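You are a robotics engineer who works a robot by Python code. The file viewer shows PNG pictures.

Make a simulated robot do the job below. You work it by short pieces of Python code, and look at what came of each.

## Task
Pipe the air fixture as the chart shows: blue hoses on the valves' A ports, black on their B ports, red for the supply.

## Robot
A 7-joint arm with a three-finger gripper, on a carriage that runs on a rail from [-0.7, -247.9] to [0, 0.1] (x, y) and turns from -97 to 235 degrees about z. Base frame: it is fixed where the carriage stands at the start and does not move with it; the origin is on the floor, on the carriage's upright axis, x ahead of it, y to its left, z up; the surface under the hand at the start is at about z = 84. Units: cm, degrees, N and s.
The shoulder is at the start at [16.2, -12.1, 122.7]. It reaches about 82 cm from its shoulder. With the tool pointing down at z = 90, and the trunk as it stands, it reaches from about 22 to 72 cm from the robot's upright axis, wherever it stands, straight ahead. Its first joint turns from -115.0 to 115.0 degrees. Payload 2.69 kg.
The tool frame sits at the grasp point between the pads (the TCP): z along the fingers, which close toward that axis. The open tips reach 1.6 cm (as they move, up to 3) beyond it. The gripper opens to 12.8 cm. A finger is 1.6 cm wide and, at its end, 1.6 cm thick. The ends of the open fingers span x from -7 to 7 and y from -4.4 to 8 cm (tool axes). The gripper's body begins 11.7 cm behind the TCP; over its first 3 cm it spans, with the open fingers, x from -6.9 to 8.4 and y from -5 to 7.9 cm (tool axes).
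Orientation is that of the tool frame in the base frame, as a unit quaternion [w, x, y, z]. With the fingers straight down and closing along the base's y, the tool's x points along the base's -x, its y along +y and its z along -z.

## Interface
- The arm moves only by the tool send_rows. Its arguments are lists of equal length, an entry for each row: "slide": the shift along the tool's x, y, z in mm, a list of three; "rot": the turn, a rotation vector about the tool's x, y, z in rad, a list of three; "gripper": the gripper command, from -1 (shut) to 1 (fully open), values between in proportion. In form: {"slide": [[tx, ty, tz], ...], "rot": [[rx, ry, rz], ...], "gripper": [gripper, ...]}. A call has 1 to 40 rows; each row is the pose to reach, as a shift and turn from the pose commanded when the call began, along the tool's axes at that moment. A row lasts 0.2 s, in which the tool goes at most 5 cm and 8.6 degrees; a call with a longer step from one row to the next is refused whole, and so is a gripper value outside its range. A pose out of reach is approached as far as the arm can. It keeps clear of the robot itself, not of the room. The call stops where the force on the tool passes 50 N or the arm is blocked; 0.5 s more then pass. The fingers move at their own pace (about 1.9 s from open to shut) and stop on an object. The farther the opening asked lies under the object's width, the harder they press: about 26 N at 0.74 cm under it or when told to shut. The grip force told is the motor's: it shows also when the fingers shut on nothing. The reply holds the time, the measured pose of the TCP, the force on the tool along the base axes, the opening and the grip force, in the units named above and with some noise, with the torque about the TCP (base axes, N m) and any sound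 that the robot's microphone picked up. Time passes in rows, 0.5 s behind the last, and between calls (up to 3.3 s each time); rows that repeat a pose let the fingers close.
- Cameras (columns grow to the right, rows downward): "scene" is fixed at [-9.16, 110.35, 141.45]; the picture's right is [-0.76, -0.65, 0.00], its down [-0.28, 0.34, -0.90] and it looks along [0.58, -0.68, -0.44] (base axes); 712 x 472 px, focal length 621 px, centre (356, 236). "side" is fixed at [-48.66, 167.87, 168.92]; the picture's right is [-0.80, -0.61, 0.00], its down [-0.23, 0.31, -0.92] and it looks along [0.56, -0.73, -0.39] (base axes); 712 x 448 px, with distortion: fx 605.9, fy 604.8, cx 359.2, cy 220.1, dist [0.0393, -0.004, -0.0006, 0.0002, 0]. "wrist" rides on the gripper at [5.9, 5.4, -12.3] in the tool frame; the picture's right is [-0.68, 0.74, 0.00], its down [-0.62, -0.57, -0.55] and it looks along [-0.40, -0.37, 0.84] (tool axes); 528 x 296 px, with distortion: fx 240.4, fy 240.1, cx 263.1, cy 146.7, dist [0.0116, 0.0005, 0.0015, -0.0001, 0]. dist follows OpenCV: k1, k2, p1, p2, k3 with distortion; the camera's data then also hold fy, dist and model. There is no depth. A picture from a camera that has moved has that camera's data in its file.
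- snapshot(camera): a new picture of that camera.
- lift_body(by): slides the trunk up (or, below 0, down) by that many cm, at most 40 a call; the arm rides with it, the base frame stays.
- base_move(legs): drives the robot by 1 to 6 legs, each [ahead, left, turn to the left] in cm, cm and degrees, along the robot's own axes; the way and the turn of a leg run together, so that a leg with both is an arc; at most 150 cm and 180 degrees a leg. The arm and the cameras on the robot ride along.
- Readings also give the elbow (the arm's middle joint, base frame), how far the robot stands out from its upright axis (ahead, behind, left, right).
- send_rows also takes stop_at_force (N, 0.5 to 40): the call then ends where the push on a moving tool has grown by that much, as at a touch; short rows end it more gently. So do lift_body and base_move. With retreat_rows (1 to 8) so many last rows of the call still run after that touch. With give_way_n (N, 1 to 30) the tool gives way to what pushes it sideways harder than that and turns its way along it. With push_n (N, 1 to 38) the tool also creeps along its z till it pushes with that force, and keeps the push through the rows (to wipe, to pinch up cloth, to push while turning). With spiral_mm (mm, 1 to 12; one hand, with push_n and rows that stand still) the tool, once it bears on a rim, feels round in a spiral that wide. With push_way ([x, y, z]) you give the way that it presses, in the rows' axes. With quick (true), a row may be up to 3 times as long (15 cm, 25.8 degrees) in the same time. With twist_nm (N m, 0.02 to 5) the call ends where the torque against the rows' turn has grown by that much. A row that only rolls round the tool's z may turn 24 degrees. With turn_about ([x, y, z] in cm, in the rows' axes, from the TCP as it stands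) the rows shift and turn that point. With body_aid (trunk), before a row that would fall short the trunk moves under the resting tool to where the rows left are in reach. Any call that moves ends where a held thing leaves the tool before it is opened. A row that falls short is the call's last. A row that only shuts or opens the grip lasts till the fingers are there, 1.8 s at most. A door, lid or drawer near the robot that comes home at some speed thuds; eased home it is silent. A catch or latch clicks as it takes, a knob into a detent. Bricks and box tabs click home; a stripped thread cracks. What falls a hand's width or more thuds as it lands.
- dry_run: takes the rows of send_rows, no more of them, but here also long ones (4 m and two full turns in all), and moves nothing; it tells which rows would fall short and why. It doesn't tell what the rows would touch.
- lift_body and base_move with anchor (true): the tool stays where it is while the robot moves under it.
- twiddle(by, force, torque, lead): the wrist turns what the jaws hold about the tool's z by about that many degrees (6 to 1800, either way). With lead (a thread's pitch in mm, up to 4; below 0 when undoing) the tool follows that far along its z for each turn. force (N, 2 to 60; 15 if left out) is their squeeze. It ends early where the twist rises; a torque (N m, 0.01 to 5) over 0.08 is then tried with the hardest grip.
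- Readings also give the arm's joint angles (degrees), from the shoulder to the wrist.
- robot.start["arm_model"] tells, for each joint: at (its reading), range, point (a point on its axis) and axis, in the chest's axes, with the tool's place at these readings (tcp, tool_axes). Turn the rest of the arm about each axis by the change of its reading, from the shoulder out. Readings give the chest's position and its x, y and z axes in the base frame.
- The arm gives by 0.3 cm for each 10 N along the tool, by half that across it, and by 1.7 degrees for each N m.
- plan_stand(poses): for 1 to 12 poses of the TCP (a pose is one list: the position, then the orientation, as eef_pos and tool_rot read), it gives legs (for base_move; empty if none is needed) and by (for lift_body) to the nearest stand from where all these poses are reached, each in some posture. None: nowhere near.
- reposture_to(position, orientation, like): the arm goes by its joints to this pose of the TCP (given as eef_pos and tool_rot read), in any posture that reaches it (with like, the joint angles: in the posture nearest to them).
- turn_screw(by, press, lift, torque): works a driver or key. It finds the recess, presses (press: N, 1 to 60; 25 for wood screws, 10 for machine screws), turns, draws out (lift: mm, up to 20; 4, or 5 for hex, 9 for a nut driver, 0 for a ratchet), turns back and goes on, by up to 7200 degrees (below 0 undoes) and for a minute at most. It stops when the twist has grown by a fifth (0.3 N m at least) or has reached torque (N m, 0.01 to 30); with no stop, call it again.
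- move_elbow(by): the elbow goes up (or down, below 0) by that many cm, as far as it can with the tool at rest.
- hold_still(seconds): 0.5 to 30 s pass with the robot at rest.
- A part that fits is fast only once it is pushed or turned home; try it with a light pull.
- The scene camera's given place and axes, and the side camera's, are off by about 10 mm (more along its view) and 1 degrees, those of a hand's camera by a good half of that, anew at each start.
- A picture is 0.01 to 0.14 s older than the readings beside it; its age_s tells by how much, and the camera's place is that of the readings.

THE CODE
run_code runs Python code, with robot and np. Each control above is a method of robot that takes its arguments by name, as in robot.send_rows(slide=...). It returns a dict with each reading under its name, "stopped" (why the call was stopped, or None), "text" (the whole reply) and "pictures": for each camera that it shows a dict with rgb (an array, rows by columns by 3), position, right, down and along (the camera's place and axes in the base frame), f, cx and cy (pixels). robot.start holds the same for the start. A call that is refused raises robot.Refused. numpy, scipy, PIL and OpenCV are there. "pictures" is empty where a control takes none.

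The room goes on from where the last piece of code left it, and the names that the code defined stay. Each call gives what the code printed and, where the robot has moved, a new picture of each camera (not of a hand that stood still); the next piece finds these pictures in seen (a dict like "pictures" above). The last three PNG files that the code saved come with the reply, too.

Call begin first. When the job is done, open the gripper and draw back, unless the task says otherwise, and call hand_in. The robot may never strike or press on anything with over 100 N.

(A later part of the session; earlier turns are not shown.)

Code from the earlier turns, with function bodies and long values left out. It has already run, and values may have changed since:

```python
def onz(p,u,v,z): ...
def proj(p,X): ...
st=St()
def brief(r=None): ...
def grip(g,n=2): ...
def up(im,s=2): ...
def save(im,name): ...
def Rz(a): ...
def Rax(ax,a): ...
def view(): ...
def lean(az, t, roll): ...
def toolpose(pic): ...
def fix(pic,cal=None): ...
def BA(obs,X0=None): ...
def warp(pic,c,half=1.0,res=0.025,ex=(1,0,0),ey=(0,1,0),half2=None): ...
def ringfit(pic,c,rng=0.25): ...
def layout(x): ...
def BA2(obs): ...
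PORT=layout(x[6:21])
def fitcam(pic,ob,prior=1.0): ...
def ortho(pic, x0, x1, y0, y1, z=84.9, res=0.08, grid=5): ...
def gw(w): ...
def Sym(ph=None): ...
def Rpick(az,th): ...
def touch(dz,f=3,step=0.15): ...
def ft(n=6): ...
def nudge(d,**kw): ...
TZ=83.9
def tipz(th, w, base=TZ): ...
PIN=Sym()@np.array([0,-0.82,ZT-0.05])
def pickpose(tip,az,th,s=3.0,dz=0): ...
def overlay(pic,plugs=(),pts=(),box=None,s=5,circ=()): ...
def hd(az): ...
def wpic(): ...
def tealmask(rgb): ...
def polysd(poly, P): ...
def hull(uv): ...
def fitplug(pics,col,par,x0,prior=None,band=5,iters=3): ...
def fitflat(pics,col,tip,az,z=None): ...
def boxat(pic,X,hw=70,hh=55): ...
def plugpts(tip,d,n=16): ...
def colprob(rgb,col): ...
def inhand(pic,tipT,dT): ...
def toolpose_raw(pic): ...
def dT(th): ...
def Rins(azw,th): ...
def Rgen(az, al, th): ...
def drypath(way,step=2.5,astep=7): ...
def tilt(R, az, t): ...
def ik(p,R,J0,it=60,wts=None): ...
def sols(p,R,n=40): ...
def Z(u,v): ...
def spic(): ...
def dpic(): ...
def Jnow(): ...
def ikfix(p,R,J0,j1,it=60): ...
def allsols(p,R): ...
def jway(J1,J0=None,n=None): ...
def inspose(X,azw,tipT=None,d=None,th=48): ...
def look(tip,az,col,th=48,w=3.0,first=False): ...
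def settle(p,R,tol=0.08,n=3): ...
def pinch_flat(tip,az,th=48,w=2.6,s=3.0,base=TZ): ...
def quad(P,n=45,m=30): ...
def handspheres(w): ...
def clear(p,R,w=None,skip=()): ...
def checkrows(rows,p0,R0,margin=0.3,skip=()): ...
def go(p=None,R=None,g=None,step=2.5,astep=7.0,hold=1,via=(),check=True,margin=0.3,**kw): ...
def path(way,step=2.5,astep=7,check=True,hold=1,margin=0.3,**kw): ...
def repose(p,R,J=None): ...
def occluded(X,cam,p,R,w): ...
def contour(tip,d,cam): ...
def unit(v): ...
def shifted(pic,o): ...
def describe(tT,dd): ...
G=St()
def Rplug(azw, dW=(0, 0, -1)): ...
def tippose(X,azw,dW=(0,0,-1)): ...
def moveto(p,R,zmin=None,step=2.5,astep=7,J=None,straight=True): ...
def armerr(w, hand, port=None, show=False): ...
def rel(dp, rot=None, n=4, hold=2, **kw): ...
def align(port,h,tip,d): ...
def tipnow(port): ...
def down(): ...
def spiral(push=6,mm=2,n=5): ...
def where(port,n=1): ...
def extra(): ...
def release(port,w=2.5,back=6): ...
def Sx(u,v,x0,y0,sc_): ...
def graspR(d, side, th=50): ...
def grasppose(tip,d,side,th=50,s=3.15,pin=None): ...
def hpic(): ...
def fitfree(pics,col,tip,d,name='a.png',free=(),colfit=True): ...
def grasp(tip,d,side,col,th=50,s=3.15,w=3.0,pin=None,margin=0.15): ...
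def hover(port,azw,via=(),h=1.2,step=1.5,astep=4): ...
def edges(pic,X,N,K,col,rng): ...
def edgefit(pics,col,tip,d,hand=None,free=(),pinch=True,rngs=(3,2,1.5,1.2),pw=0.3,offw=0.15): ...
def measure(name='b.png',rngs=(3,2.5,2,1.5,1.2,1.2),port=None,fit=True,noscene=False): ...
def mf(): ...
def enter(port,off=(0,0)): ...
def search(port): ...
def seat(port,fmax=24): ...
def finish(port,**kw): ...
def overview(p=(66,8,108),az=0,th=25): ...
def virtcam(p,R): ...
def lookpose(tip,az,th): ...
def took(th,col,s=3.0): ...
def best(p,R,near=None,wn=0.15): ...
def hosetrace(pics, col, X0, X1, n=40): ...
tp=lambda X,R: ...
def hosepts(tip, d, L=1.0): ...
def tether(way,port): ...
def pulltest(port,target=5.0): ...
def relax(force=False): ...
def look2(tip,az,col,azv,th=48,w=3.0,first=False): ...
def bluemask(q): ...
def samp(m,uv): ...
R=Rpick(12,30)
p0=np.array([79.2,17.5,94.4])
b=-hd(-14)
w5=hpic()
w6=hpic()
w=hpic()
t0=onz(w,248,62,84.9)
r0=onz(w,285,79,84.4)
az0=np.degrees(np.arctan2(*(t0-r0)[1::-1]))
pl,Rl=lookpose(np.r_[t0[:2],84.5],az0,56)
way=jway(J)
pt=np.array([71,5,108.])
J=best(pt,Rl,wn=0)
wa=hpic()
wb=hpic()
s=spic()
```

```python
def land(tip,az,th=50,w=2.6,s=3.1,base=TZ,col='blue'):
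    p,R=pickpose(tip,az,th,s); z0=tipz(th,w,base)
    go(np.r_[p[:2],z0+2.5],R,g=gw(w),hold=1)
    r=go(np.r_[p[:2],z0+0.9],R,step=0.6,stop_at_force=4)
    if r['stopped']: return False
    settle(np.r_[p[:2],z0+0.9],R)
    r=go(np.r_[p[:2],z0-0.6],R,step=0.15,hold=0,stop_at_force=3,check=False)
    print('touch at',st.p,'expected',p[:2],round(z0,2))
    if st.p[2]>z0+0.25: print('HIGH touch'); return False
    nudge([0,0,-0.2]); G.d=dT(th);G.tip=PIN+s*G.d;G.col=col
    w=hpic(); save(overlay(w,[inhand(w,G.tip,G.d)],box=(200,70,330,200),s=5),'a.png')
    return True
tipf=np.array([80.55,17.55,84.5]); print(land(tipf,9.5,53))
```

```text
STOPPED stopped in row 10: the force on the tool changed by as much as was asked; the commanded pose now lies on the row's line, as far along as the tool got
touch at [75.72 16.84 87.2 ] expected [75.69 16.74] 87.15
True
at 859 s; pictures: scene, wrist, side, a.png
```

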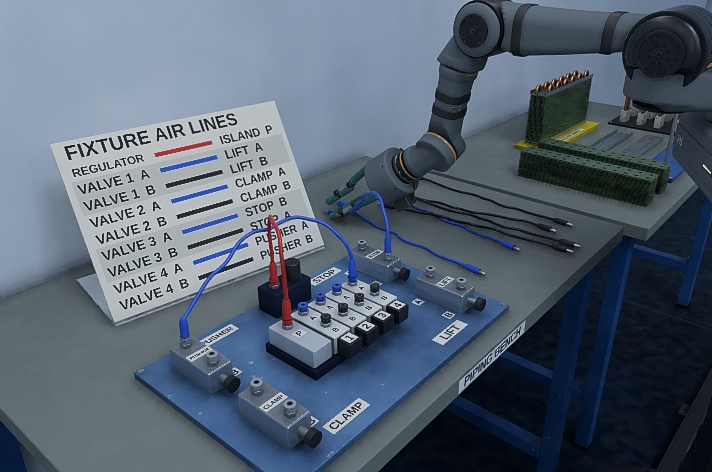

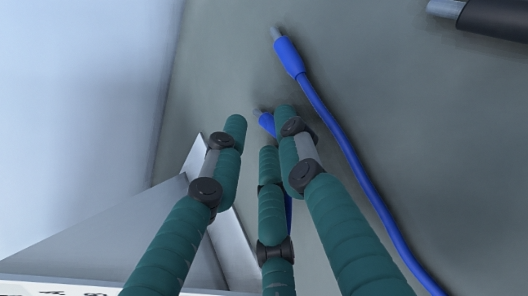

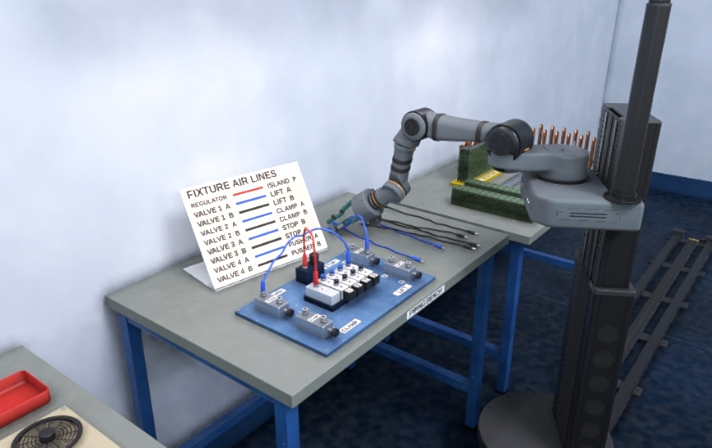

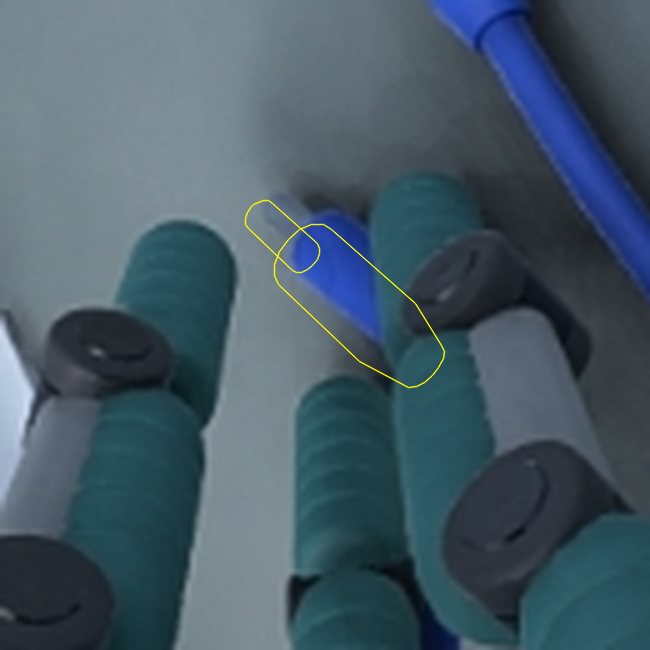

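```python
w=wpic(); p_,R_=toolpose_raw(w)
t1,d1,offs=edgefit([w],'blue',tipf+[0,-0.25,0],hd(13),(p_,R_,st.r['width']),pinch=False,rngs=(3,2,1.5,1.2),pw=1.0)
print(t1,d1); 
t1f=onz(w,*proj(w,t1[None])[0],84.5); r1f=onz(w,*proj(w,(t1-3*d1)[None])[0],84.5); az1=np.degrees(np.arctan2(*(t1f-r1f)[1::-1])); print(t1f,r1f,az1)
save(overlay(w,[(t1,d1)],box=(200,70,330,200),s=5),'a.png')
```

```text
[80.45 17.23 84.83] [ 0.98  0.21 -0.01]
[80.76 17.49 84.5 ] [77.77 16.85 84.5 ] 12.036171035441093
at 859 s; pictures: a.png
```

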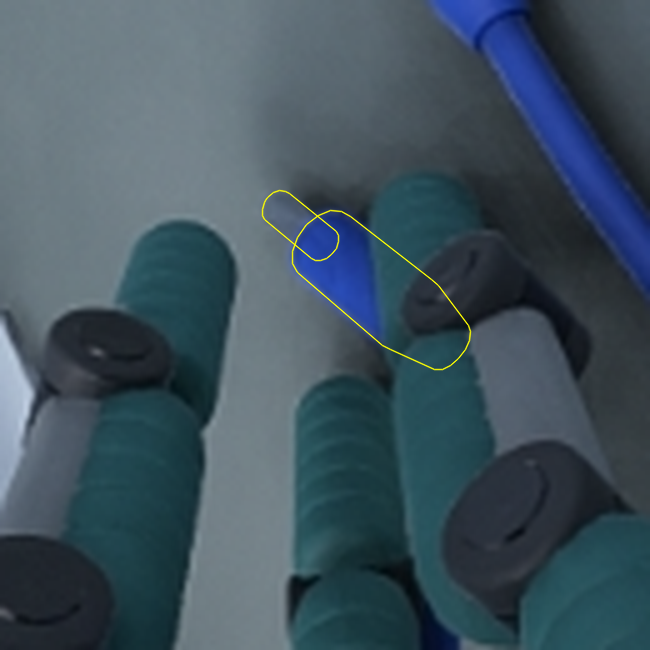

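```python
p,R=pickpose(np.array([80.7,17.45,84.5]),12.5,53,3.1); z=st.p[2]
go(np.r_[p[:2],z+0.15],R,step=0.2,astep=1.5,check=False,hold=1); go(np.r_[p[:2],z-0.05],R,step=0.2,check=False,hold=1)
grip(-1,3); brief(); took(53,'blue',3.1)
go(st.p+[-1,0,5],step=1,hold=3); tip,d=measure('a.png')
```

```text
pos [75.98 16.28 87.  ] z [ 0.78  0.17 -0.6 ] x [ 0.61 -0.38  0.69] F [-0.4, 0.0, -0.6] T [0.01, 0.03, -0.03] w 1.6 ff 25.2 stop None J [-9.3, 41.8, 82.6, 86.4, -4.2, -49.3, -133.1]
th 48.3 yaw 5.8 tip(sym) [0.32 1.22 5.08]  s 3.09  cross z 2.79 x 0.01 | scene off [-0.52  0.04] | arm err [0. 0. 0.] [] | d [0.95 0.31 0.08] | tip [79.4  17.58 89.96]
at 864 s; pictures: scene, wrist, side, b.png, a.png
```

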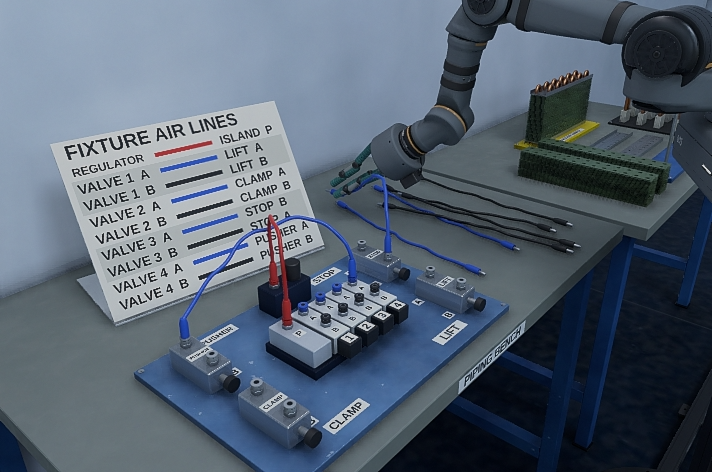

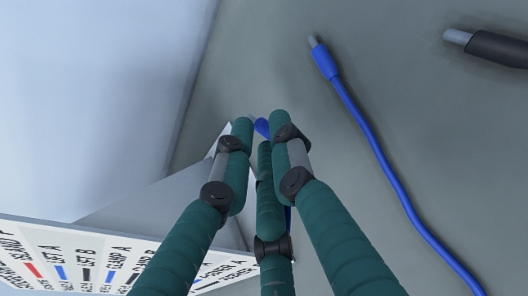

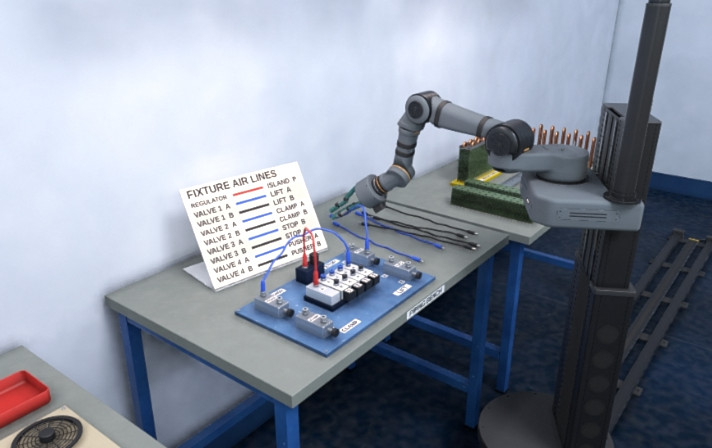

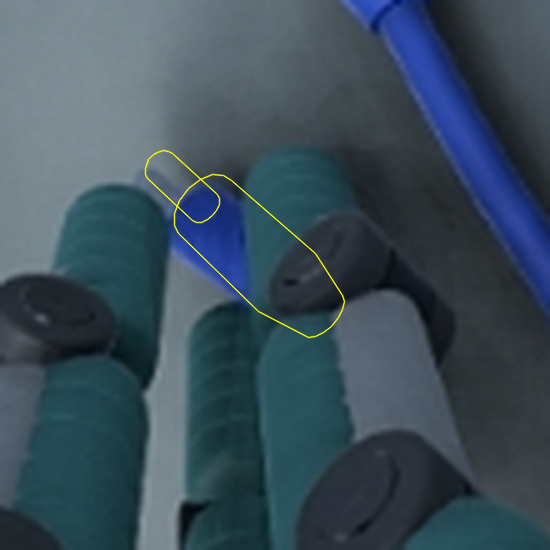

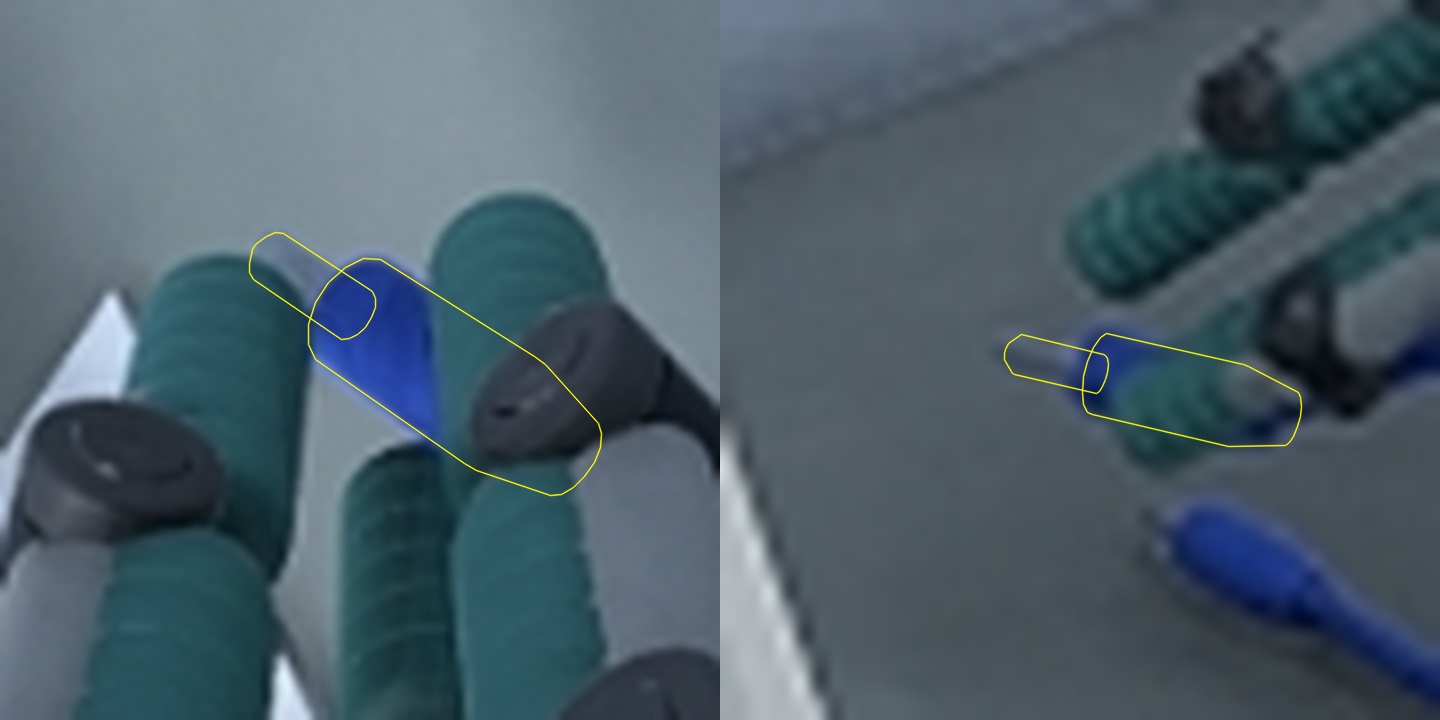

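```python
way=[(np.array([68,14,102.]),Rpick(0,35)),(np.array([61,14,109.]),Rpick(-20,15)),(np.array([54,17,112.]),Rpick(-50,0))]
print(tether(way,'SB'),drypath(way,2,5))
path(way,step=1.5,astep=4,hold=2); brief()
```

```text
25.319354520729668 every row is in reach
pos [ 54.07  16.81 112.02] z [-0.01 -0.   -1.  ] x [ 0.18 -0.98  0.  ] F [0.7, -0.2, -0.5] T [-0.04, 0.0, 0.02] w 1.6 ff 25.3 stop None J [-27.0, 56.4, 32.9, 86.1, -20.1, 72.2, -119.5]
at 870 s; pictures: scene, wrist, side
```

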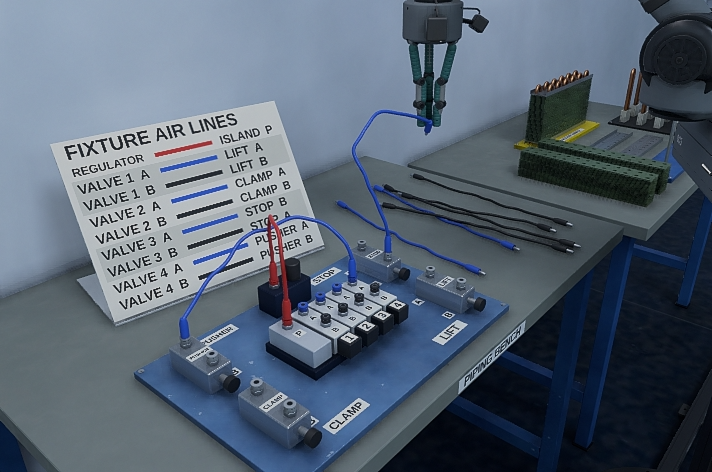

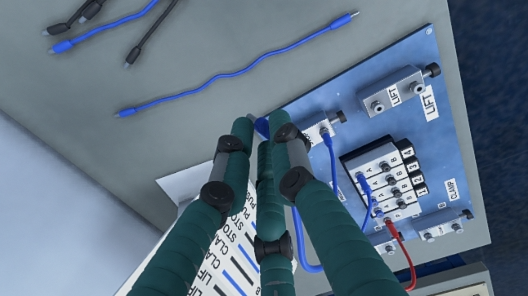

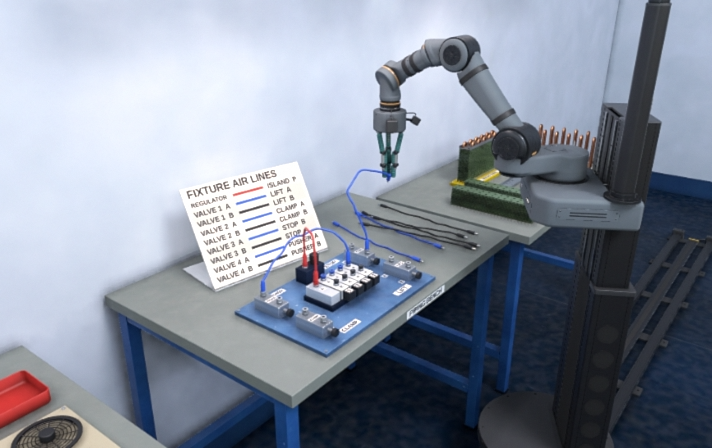

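```python
way=[(np.array([46,23,114.]),Rpick(-95,0)),(np.array([43,33,113.]),Rpick(-140,-10))]
print(tether(way,'SB'),drypath(way,2,5))
path(way,step=1.5,astep=5,hold=2); brief()
```

```text
20.858329104429238 every row is in reach
pos [ 43.04  33.11 112.96] z [ 0.14  0.12 -0.98] x [-0.97 -0.16 -0.15] F [0.4, 0.2, -0.6] T [0.0, -0.01, -0.01] w 1.6 ff 25.4 stop None J [-59.2, 71.4, 23.4, 101.4, -8.7, 53.4, -9.0]
at 874 s; pictures: scene, wrist, side
```

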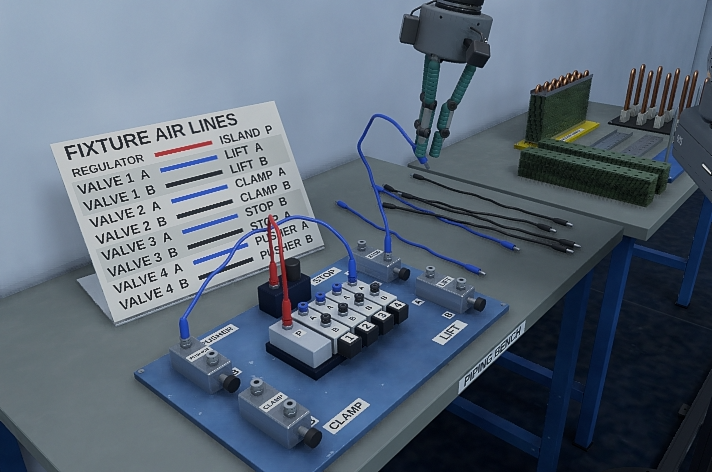

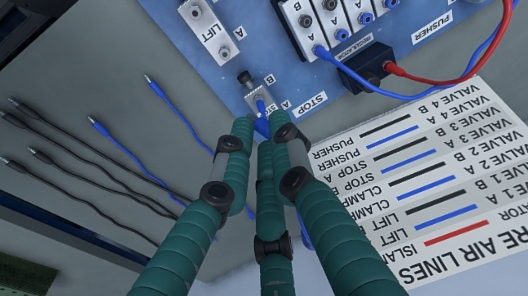

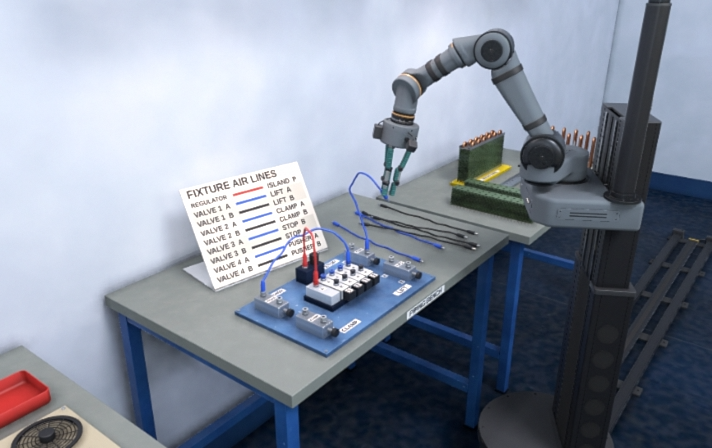

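```python
for a in (180,188,195,205): print(a,clear(*tippose(PORT['A3']-[0,0,1.6],a))[:4], clear(*tippose(PORT['A3']-[0,0,1.5],a),w=2.5)[:2])
way=[(np.array([43,42,110.]),Rpick(-165,-25)),tippose(PORT['A3']+[-2.5,0,9],188)]
print(tether(way,'SB'),drypath(way,2,5))
path(way,step=1.5,astep=4,hold=2); brief()
w=wpic(); s=spic(); save(up(w['rgb'],2),'a.png')
```

```text
180 [(0.62, 'A3'), (0.62, 'B3'), (0.77, 'A4'), (0.83, 'island')] [(0.31, 'B3'), (0.39, 'A4')]
188 [(0.57, 'B3'), (0.62, 'A3'), (0.69, 'A4'), (0.83, 'island')] [(0.24, 'B3'), (0.32, 'A4')]
195 [(0.44, 'A4'), (0.62, 'A3'), (0.62, 'B3'), (0.83, 'island')] [(0.22, 'A4'), (0.28, 'B3')]
205 [(0.09, 'A4'), (0.62, 'A3'), (0.81, 'B3'), (0.83, 'island')] [(0.03, 'A4'), (0.52, 'B3')]
19.926558091499682 every row is in reach
pos [ 44.51  46.93 104.86] z [ 0.66  0.09 -0.74] x [-0.66  0.53 -0.52] F [0.5, 0.9, -0.3] T [-0.01, 0.03, -0.02] w 1.6 ff 25.4 stop None J [-110.2, 96.9, 56.5, 75.9, -72.7, 29.6, 122.0]
at 878 s; pictures: scene, wrist, side, a.png
```

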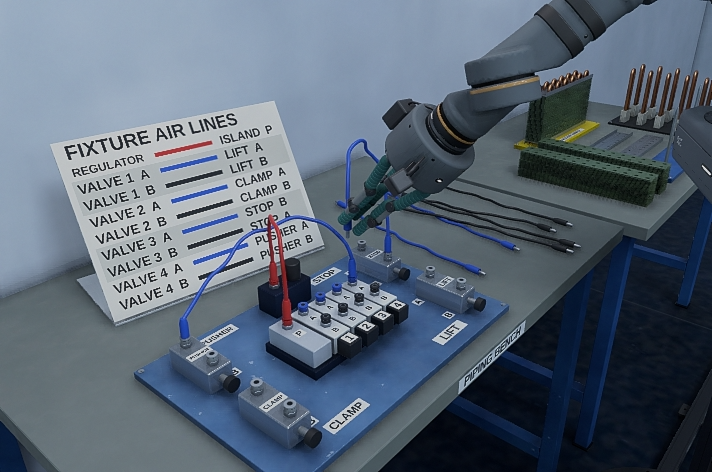

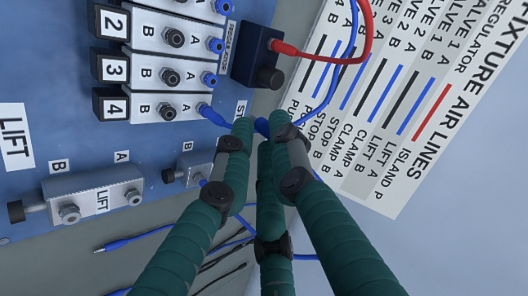

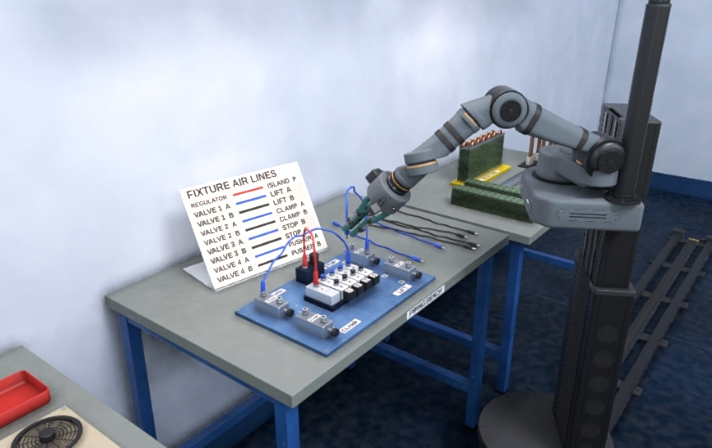

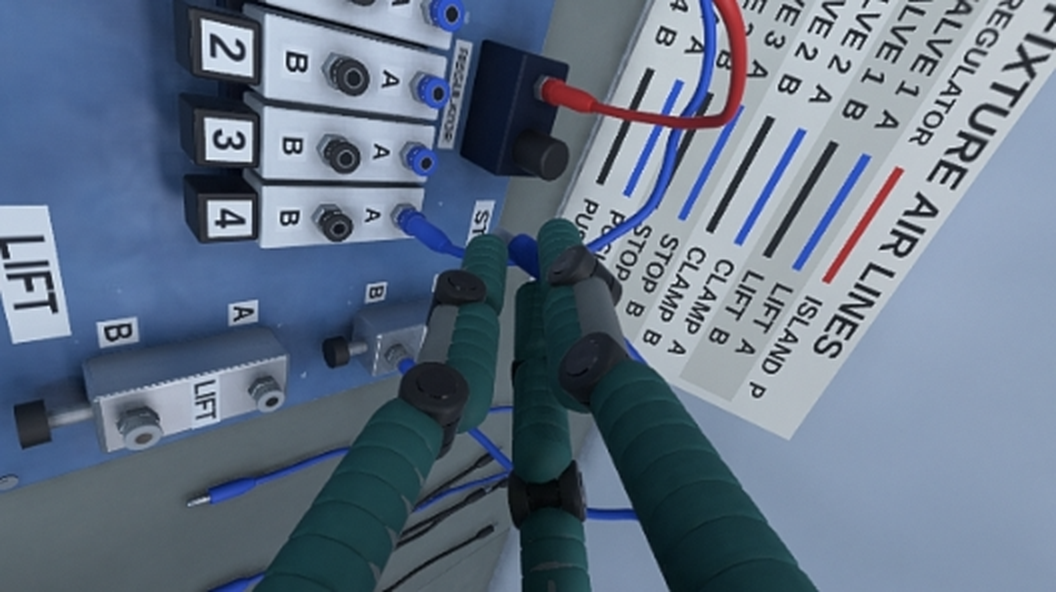

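```python
for J in allsols(st.p,st.R):
    wy=jway(J); P_=np.array([a for a,b in wy]); print(np.round(J), 'dev',np.abs(P_-st.p).max(0).round(1),'minz',P_[:,2].min().round(1))
print(drypath([tippose(PORT['A3']+[0,0,h],184) for h in (5,1,-2)],1))
```

```text
[-75.  59.  43. 109.  83. -30.   3.] dev [ 7.2 10.9  3. ] minz 101.9
[ -75.   59.   43.  109. -112.   30.  168.] dev [0.1 0.3 0.1] minz 104.9
[-60.  39.  39. 118.  79. -34.  15.] dev [ 8.  12.1  3.2] minz 101.7
[-45.  18.  37. 124.  81. -38.  21.] dev [ 9.  14.2  3.3] minz 101.5
[-30.  -5.  37. 125.  89. -41.  22.] dev [ 9.8 17.   3.3] minz 101.5
[-15. -27.  38. 122. 100. -43.  19.] dev [10.  20.   3.1] minz 101.7
[  0. -48.  40. 115. -93.  46. 168.] dev [1.3 8.9 1. ] minz 103.8
[  0. -48.  40. 115. 111. -46.  13.] dev [ 9.3 23.1  2.8] minz 102.1
[ 15. -66.  44. 104. -84.  50. 159.] dev [ 1.7 10.8  0.9] minz 103.9
[ 15. -66.  45. 104. 122. -50.   5.] dev [ 7.8 26.1  3.2] minz 102.4
[ 30. -83.  50.  91. -77.  55. 148.] dev [ 4.1 12.3  0.6] minz 104.2
[ 30. -83.  50.  91. 132. -55.  -4.] dev [ 5.9 28.6  5.5] minz 102.9
[ 45. -98.  57.  75. -72.  60. 135.] dev [ 7.3 13.4  0.2] minz 104.6
[ 45. -98.  57.  75. 140. -60. -12.] dev [ 8.  30.7  8.4] minz 103.3
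[  60. -111.   66.   53.  -68.   68.  120.] dev [11.2 14.1  0.4] minz 104.9
[  60. -111.   66.   53.  149.  -68.  -22.] dev [13.  32.5 12.2] minz 103.7
every row is in reach
at 878 s; pictures: scene, wrist, side
```

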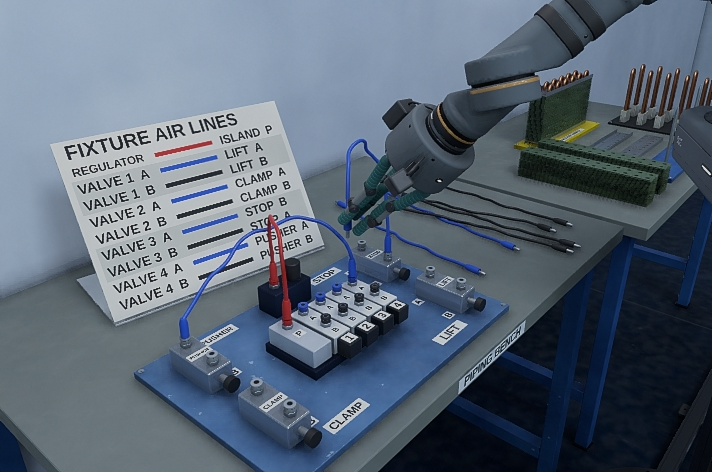

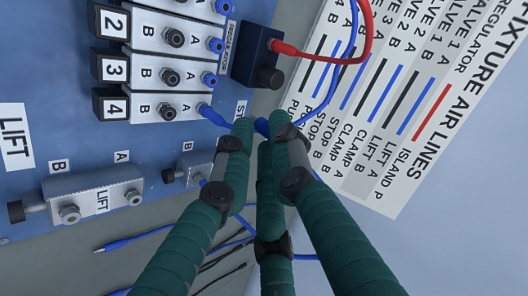

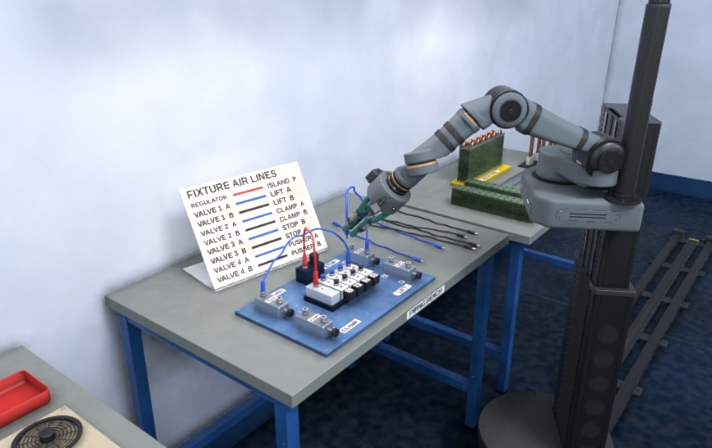

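```python
tip,d=hover('A3',183,via=[(PORT['A3']+[-1,0,5],183)])
```

```text
seated clearance [(0.59, 'B3'), (0.62, 'A3'), (0.73, 'A4')]
pos [46.66 47.39 97.05] z [ 0.67  0.03 -0.74] x [-0.61  0.59 -0.53] F [0.6, -0.2, 0.1] T [-0.02, 0.01, -0.05] w 1.6 ff 26.2 stop None J [-102.7, 89.4, 71.7, 67.3, -85.1, 31.1, 139.0]
th 46.3 yaw 2.4 tip(sym) [0.12 1.31 4.95]  s 3.08  cross z 2.73 x -0.00 | scene off [-0.01 -0.02] | arm err [-0.02 -0.02  0.13] ['A1', 'A2', 'B2', 'B3', 'B4'] | d [-0.03  0.06 -1.  ] | tip [-0.23  0.37  1.24]
at 880 s; pictures: scene, wrist, side, b.png
```

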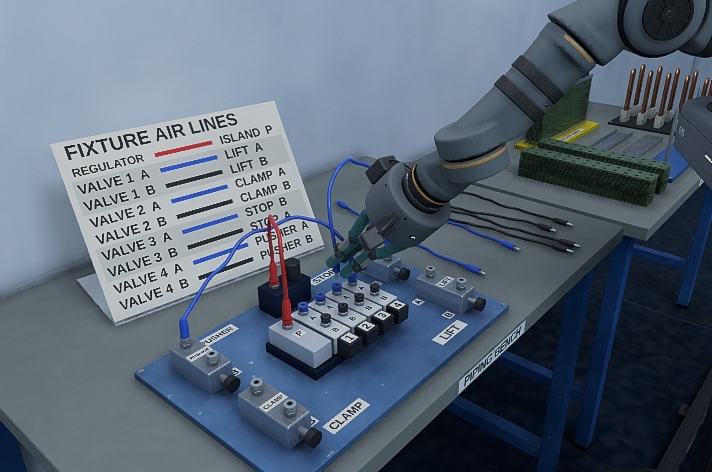

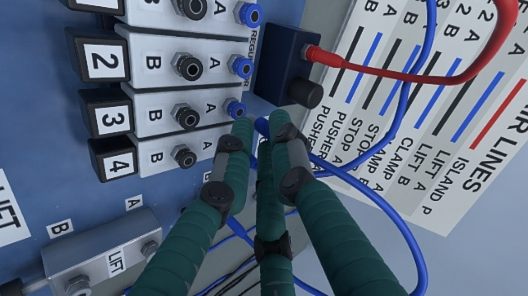

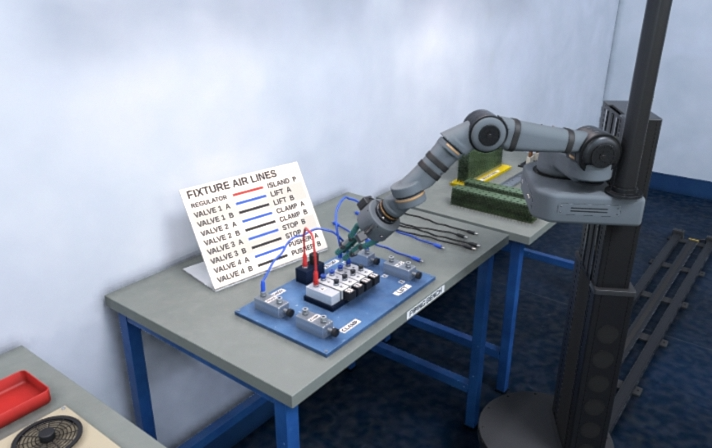

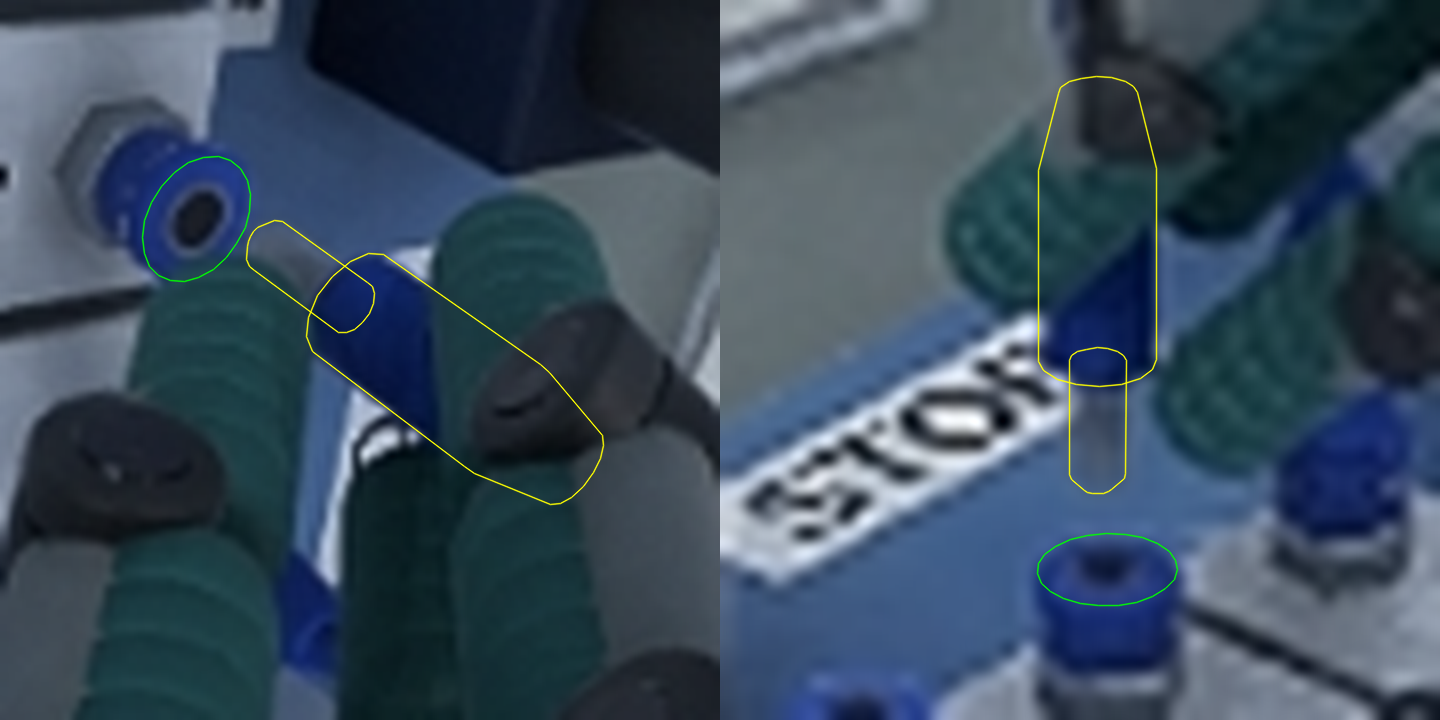

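```python
align('A3',0.9,tip,d); brief(); tip,d=measure(port='A3'); print(clear(st.p-[0,0,2.4],st.R)[:4])
```

```text
pos [46.82 47.08 96.68] z [ 0.69 -0.01 -0.73] x [-0.6   0.56 -0.57] F [0.6, -0.6, 0.4] T [0.03, -0.01, 0.04] w 1.6 ff 25.6 stop None J [-100.9, 86.5, 72.8, 66.4, -86.3, 35.0, 136.6]
th 45.1 yaw 3.6 tip(sym) [0.2  1.33 4.95]  s 3.06  cross z 2.79 x 0.01 | scene off [-0.05 -0.02] | arm err [ 0.04  0.07 -0.05] ['A2', 'A3', 'B2', 'B3', 'B4'] | d [-0.03 -0.02 -1.  ] | tip [-0.06 -0.16  0.93]
[(0.51, 'A4'), (0.57, 'B3'), (0.6, 'A3'), (0.83, 'island')]
at 882 s; pictures: scene, wrist, side, b.png
```

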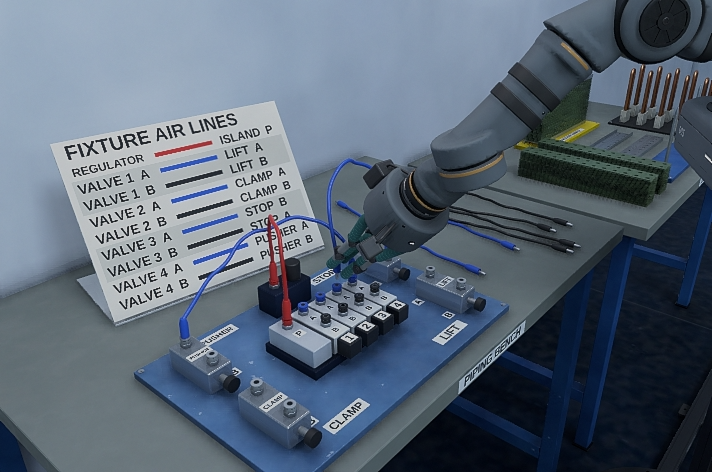

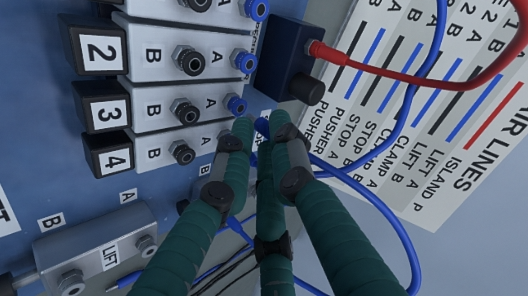

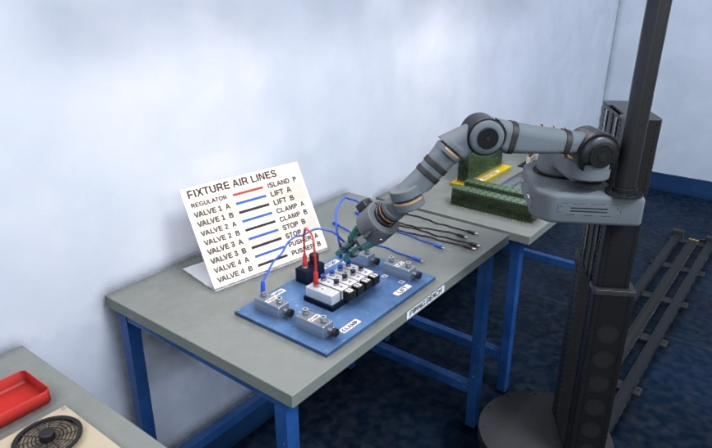

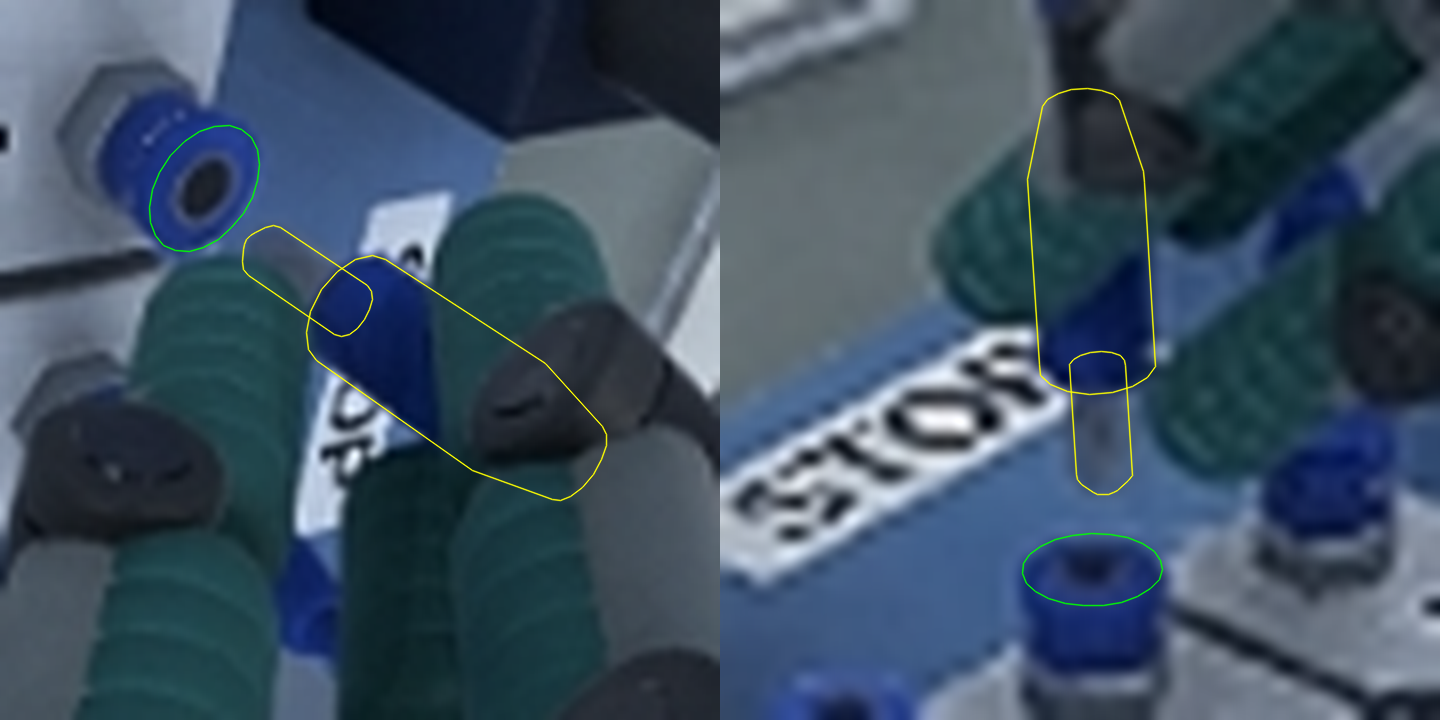

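```python
def mavg(port,n=3,**kw):
    T=[];D=[];E=[]
    for k in range(n):
        measure(port=port,**kw); T.append(G.tip.copy());D.append(G.d.copy());E.append(G.p+G.t)
    G.tip=np.mean(T,0);G.d=unit(np.mean(D,0))
    tip=np.mean(E,0)+G.R@G.tip; d=G.R@G.d; print('avg',describe(G.tip,G.d),tip-PORT[port],d); return tip,d
tip,d=mavg('A3'); align('A3',0.8,tip,d)
ok=finish('A3',w=2.3)
```

```text
th 45.1 yaw 3.5 tip(sym) [0.19 1.33 4.94]  s 3.06  cross z 2.79 x 0.01 | scene off [-0.04 -0.03] | arm err [ 0.04  0.07 -0.05] ['A2', 'A3', 'B2', 'B3', 'B4'] | d [-0.03 -0.02 -1.  ] | tip [-0.06 -0.16  0.93]
th 45.1 yaw 3.5 tip(sym) [0.19 1.33 4.94]  s 3.06  cross z 2.78 x 0.00 | scene off [-0.05 -0.03] | arm err [ 0.04  0.07 -0.05] ['A2', 'A3', 'B2', 'B3', 'B4'] | d [-0.03 -0.02 -1.  ] | tip [-0.06 -0.16  0.93]
th 45.4 yaw 3.7 tip(sym) [0.2  1.33 4.96]  s 3.06  cross z 2.78 x 0.00 | scene off [-0.05 -0.04] | arm err [ 0.04  0.07 -0.05] ['A2', 'A3', 'B2', 'B3', 'B4'] | d [-0.02 -0.02 -1.  ] | tip [-0.04 -0.17  0.93]
avg th 45.2 yaw 3.6 tip(sym) [0.2  1.33 4.95]  s 3.06  cross z 2.78 x 0.00 [-0.05 -0.16  0.93] [-0.03 -0.02 -1.  ]
aligned [0.01 0.   0.28]
  [ 0.02 -0.    0.07] [-0.1   0.25 -0.21]
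  [ 0.01 -0.   -0.09] [-0.07  0.1  -0.1 ]
  [ 0.   -0.02 -0.29] [-0.39  0.02  0.3 ]
  [-0.01 -0.01 -0.36] [0.31 0.31 1.88]
  [-0.01 -0.02 -0.47] [ 0.33 -0.3   3.41]
in at (0, 0)
  [-0.   -0.02 -0.56] [-0.27 -0.47  5.15] 1.6 []
  [-0.02 -0.03 -0.83] [-0.16 -0.87  4.25] 1.6 []
  [-0.03 -0.03 -0.86] [-0.47 -1.34  6.57] 1.6 []
  [ 0.01 -0.05 -0.93] [-1.34 -0.97 10.04] 1.6 []
  [ 0.02 -0.05 -1.03] [-0.86 -0.89 12.88] 1.6 []
  [ 0.06 -0.06 -1.08] [-0.6  -1.85 14.92] 1.6 []
  [ 0.06 -0.05 -1.44] [ 0.19 -0.82 11.84] 1.6 ['heard: snap']
th 45.2 yaw 3.6 tip(sym) [0.2  1.33 4.95]  s 3.06  cross z 2.78 x 0.00 | scene off [0. 0.] | arm err [0.14 0.02 0.08] ['A1', 'A2', 'B2'] | d [ 0.02  0.   -1.  ] | tip [ 0.06 -0.05 -1.44]
unloaded [ 0.03 -0.05 -1.43] [1.88 1.13 3.62]
pull [ 0.01 -0.06 -1.44] [-0.71  0.18 -5.79] []
holds True
open 2.29 [-0.26, -0.36, -0.38] []
pos [42.66 47.15 98.43] z [ 0.71  0.01 -0.71] x [-0.58  0.57 -0.58] F [-0.5, -0.9, 0.0] T [-0.04, -0.01, 0.0] w 2.29 ff 0.0 stop None J [-111.2, 92.8, 71.9, 70.1, -92.7, 37.4, 146.1]
at 903 s; pictures: scene, wrist, side, b.png
```

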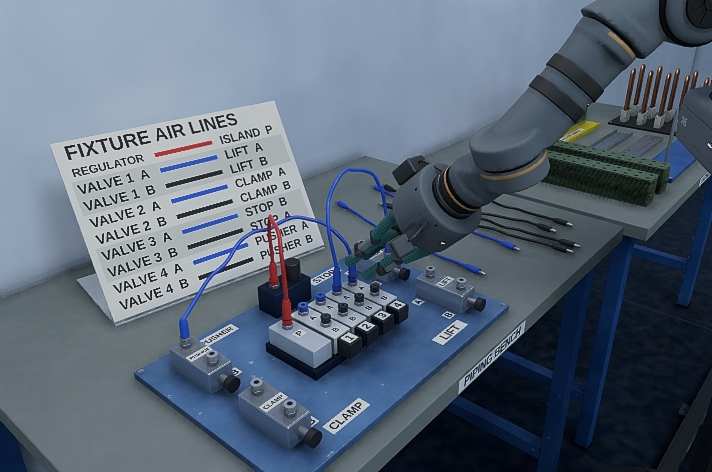

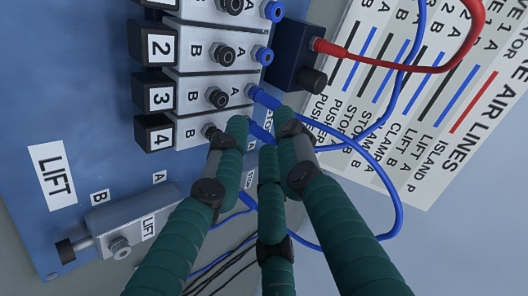

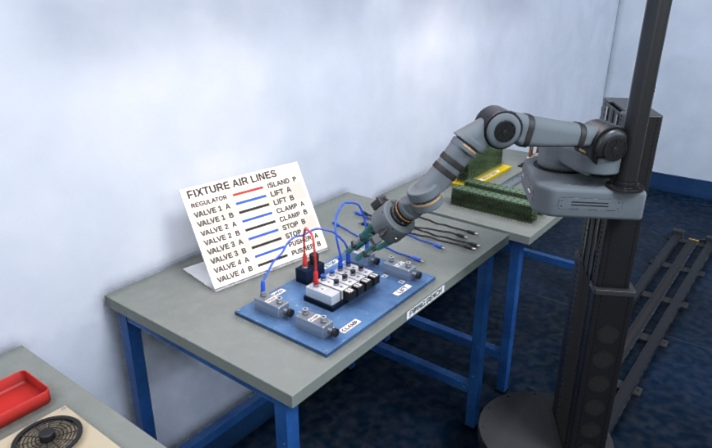

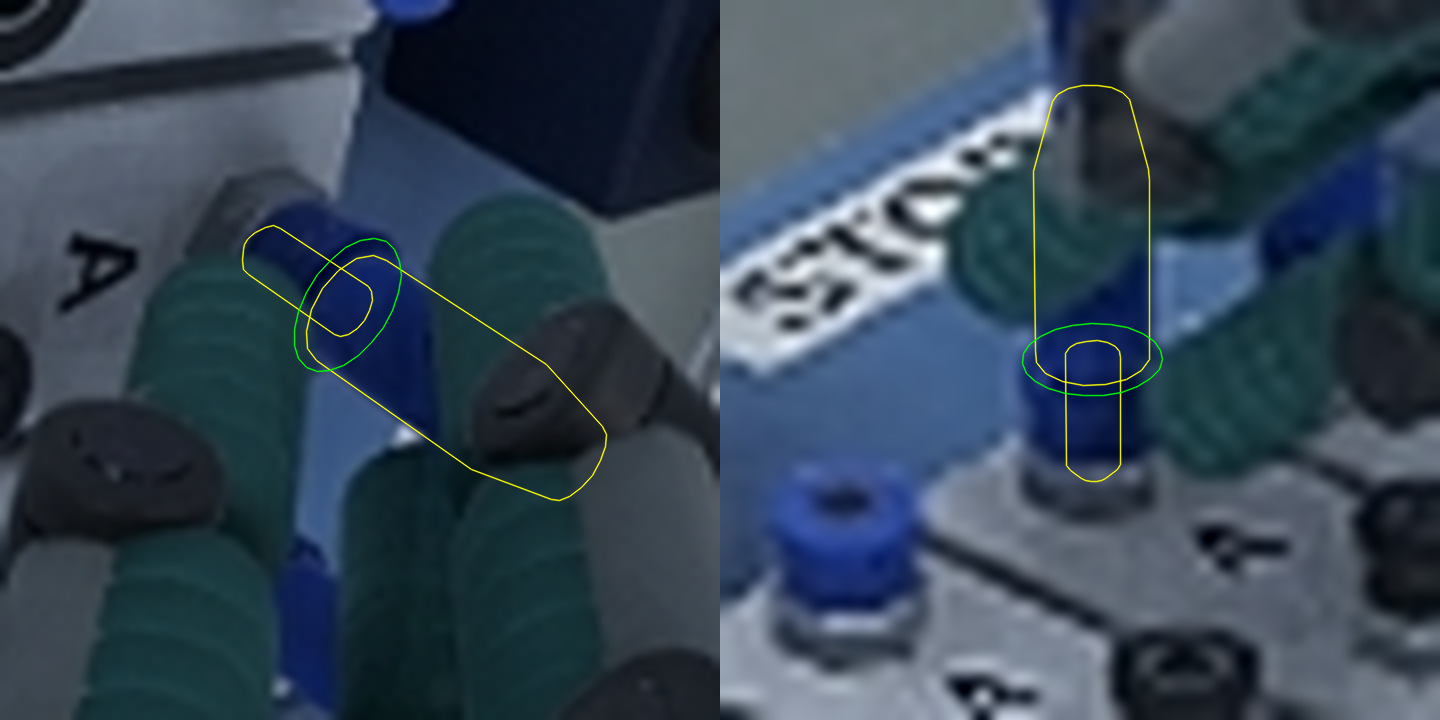

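```python
go(st.p+[-1,-1,9],tilt(st.R,5,12),step=2); go([44,32,118],Rpick(-140,-10),step=2.5); brief()
def canpick(tip,az,th=50,z=85.4):
    p,R=pickpose(np.r_[tip,z],az,th,3.1); S=allsols(p,R); c=[x for x in clear(p,R,2.6) if x[1] not in('table','plate')][:2]
    return len(S),(np.round(min(S,key=lambda J:abs(J[5]))) if S else None),c
for tip,az in (((33,37),-90),((33,37),-70),((34,38),-50),((33,42),-90),((34,42),-50),((48.4,18.6),-50),((52,15),-35)):
    print(tip,az,canpick(tip,az))
```

```text
pos [ 43.67  31.98 118.05] z [ 0.14  0.12 -0.98] x [-0.98 -0.16 -0.15] F [0.4, -0.2, 0.5] T [0.02, 0.01, 0.03] w 2.29 ff 0.0 stop None J [-31.0, 37.6, 11.9, 116.6, -8.4, 48.5, -1.3]
(33, 37) -90 (0, None, [(1.48, 'coils'), (3.88, 'island')])
(33, 37) -70 (2, array([-45.,   4., 103.,  32., -63., 106., -30.]), [(4.06, 'coils'), (4.15, 'cylL')])
(34, 38) -50 (8, array([-60.,  18.,  91.,  65., -67.,  77., -14.]), [(4.44, 'coils'), (4.7, 'cylL')])
(33, 42) -90 (0, None, [(1.48, 'coils'), (3.88, 'island')])
(34, 42) -50 (3, array([-60.,  16.,  99.,  42., -68.,  92., -30.]), [(4.44, 'coils'), (7.34, 'island')])
(48.4, 18.6) -50 (19, array([ -15.,  -13.,   84.,  104.,  116.,  -56., -124.]), [(1.42, 'LA'), (1.59, 'LB')])
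(52, 15) -35 (22, array([  30.,  -70.,   84.,  105.,  113.,  -56., -123.]), [(2.33, 'cylL'), (2.55, 'LB')])
at 907 s; pictures: scene, wrist, side
```

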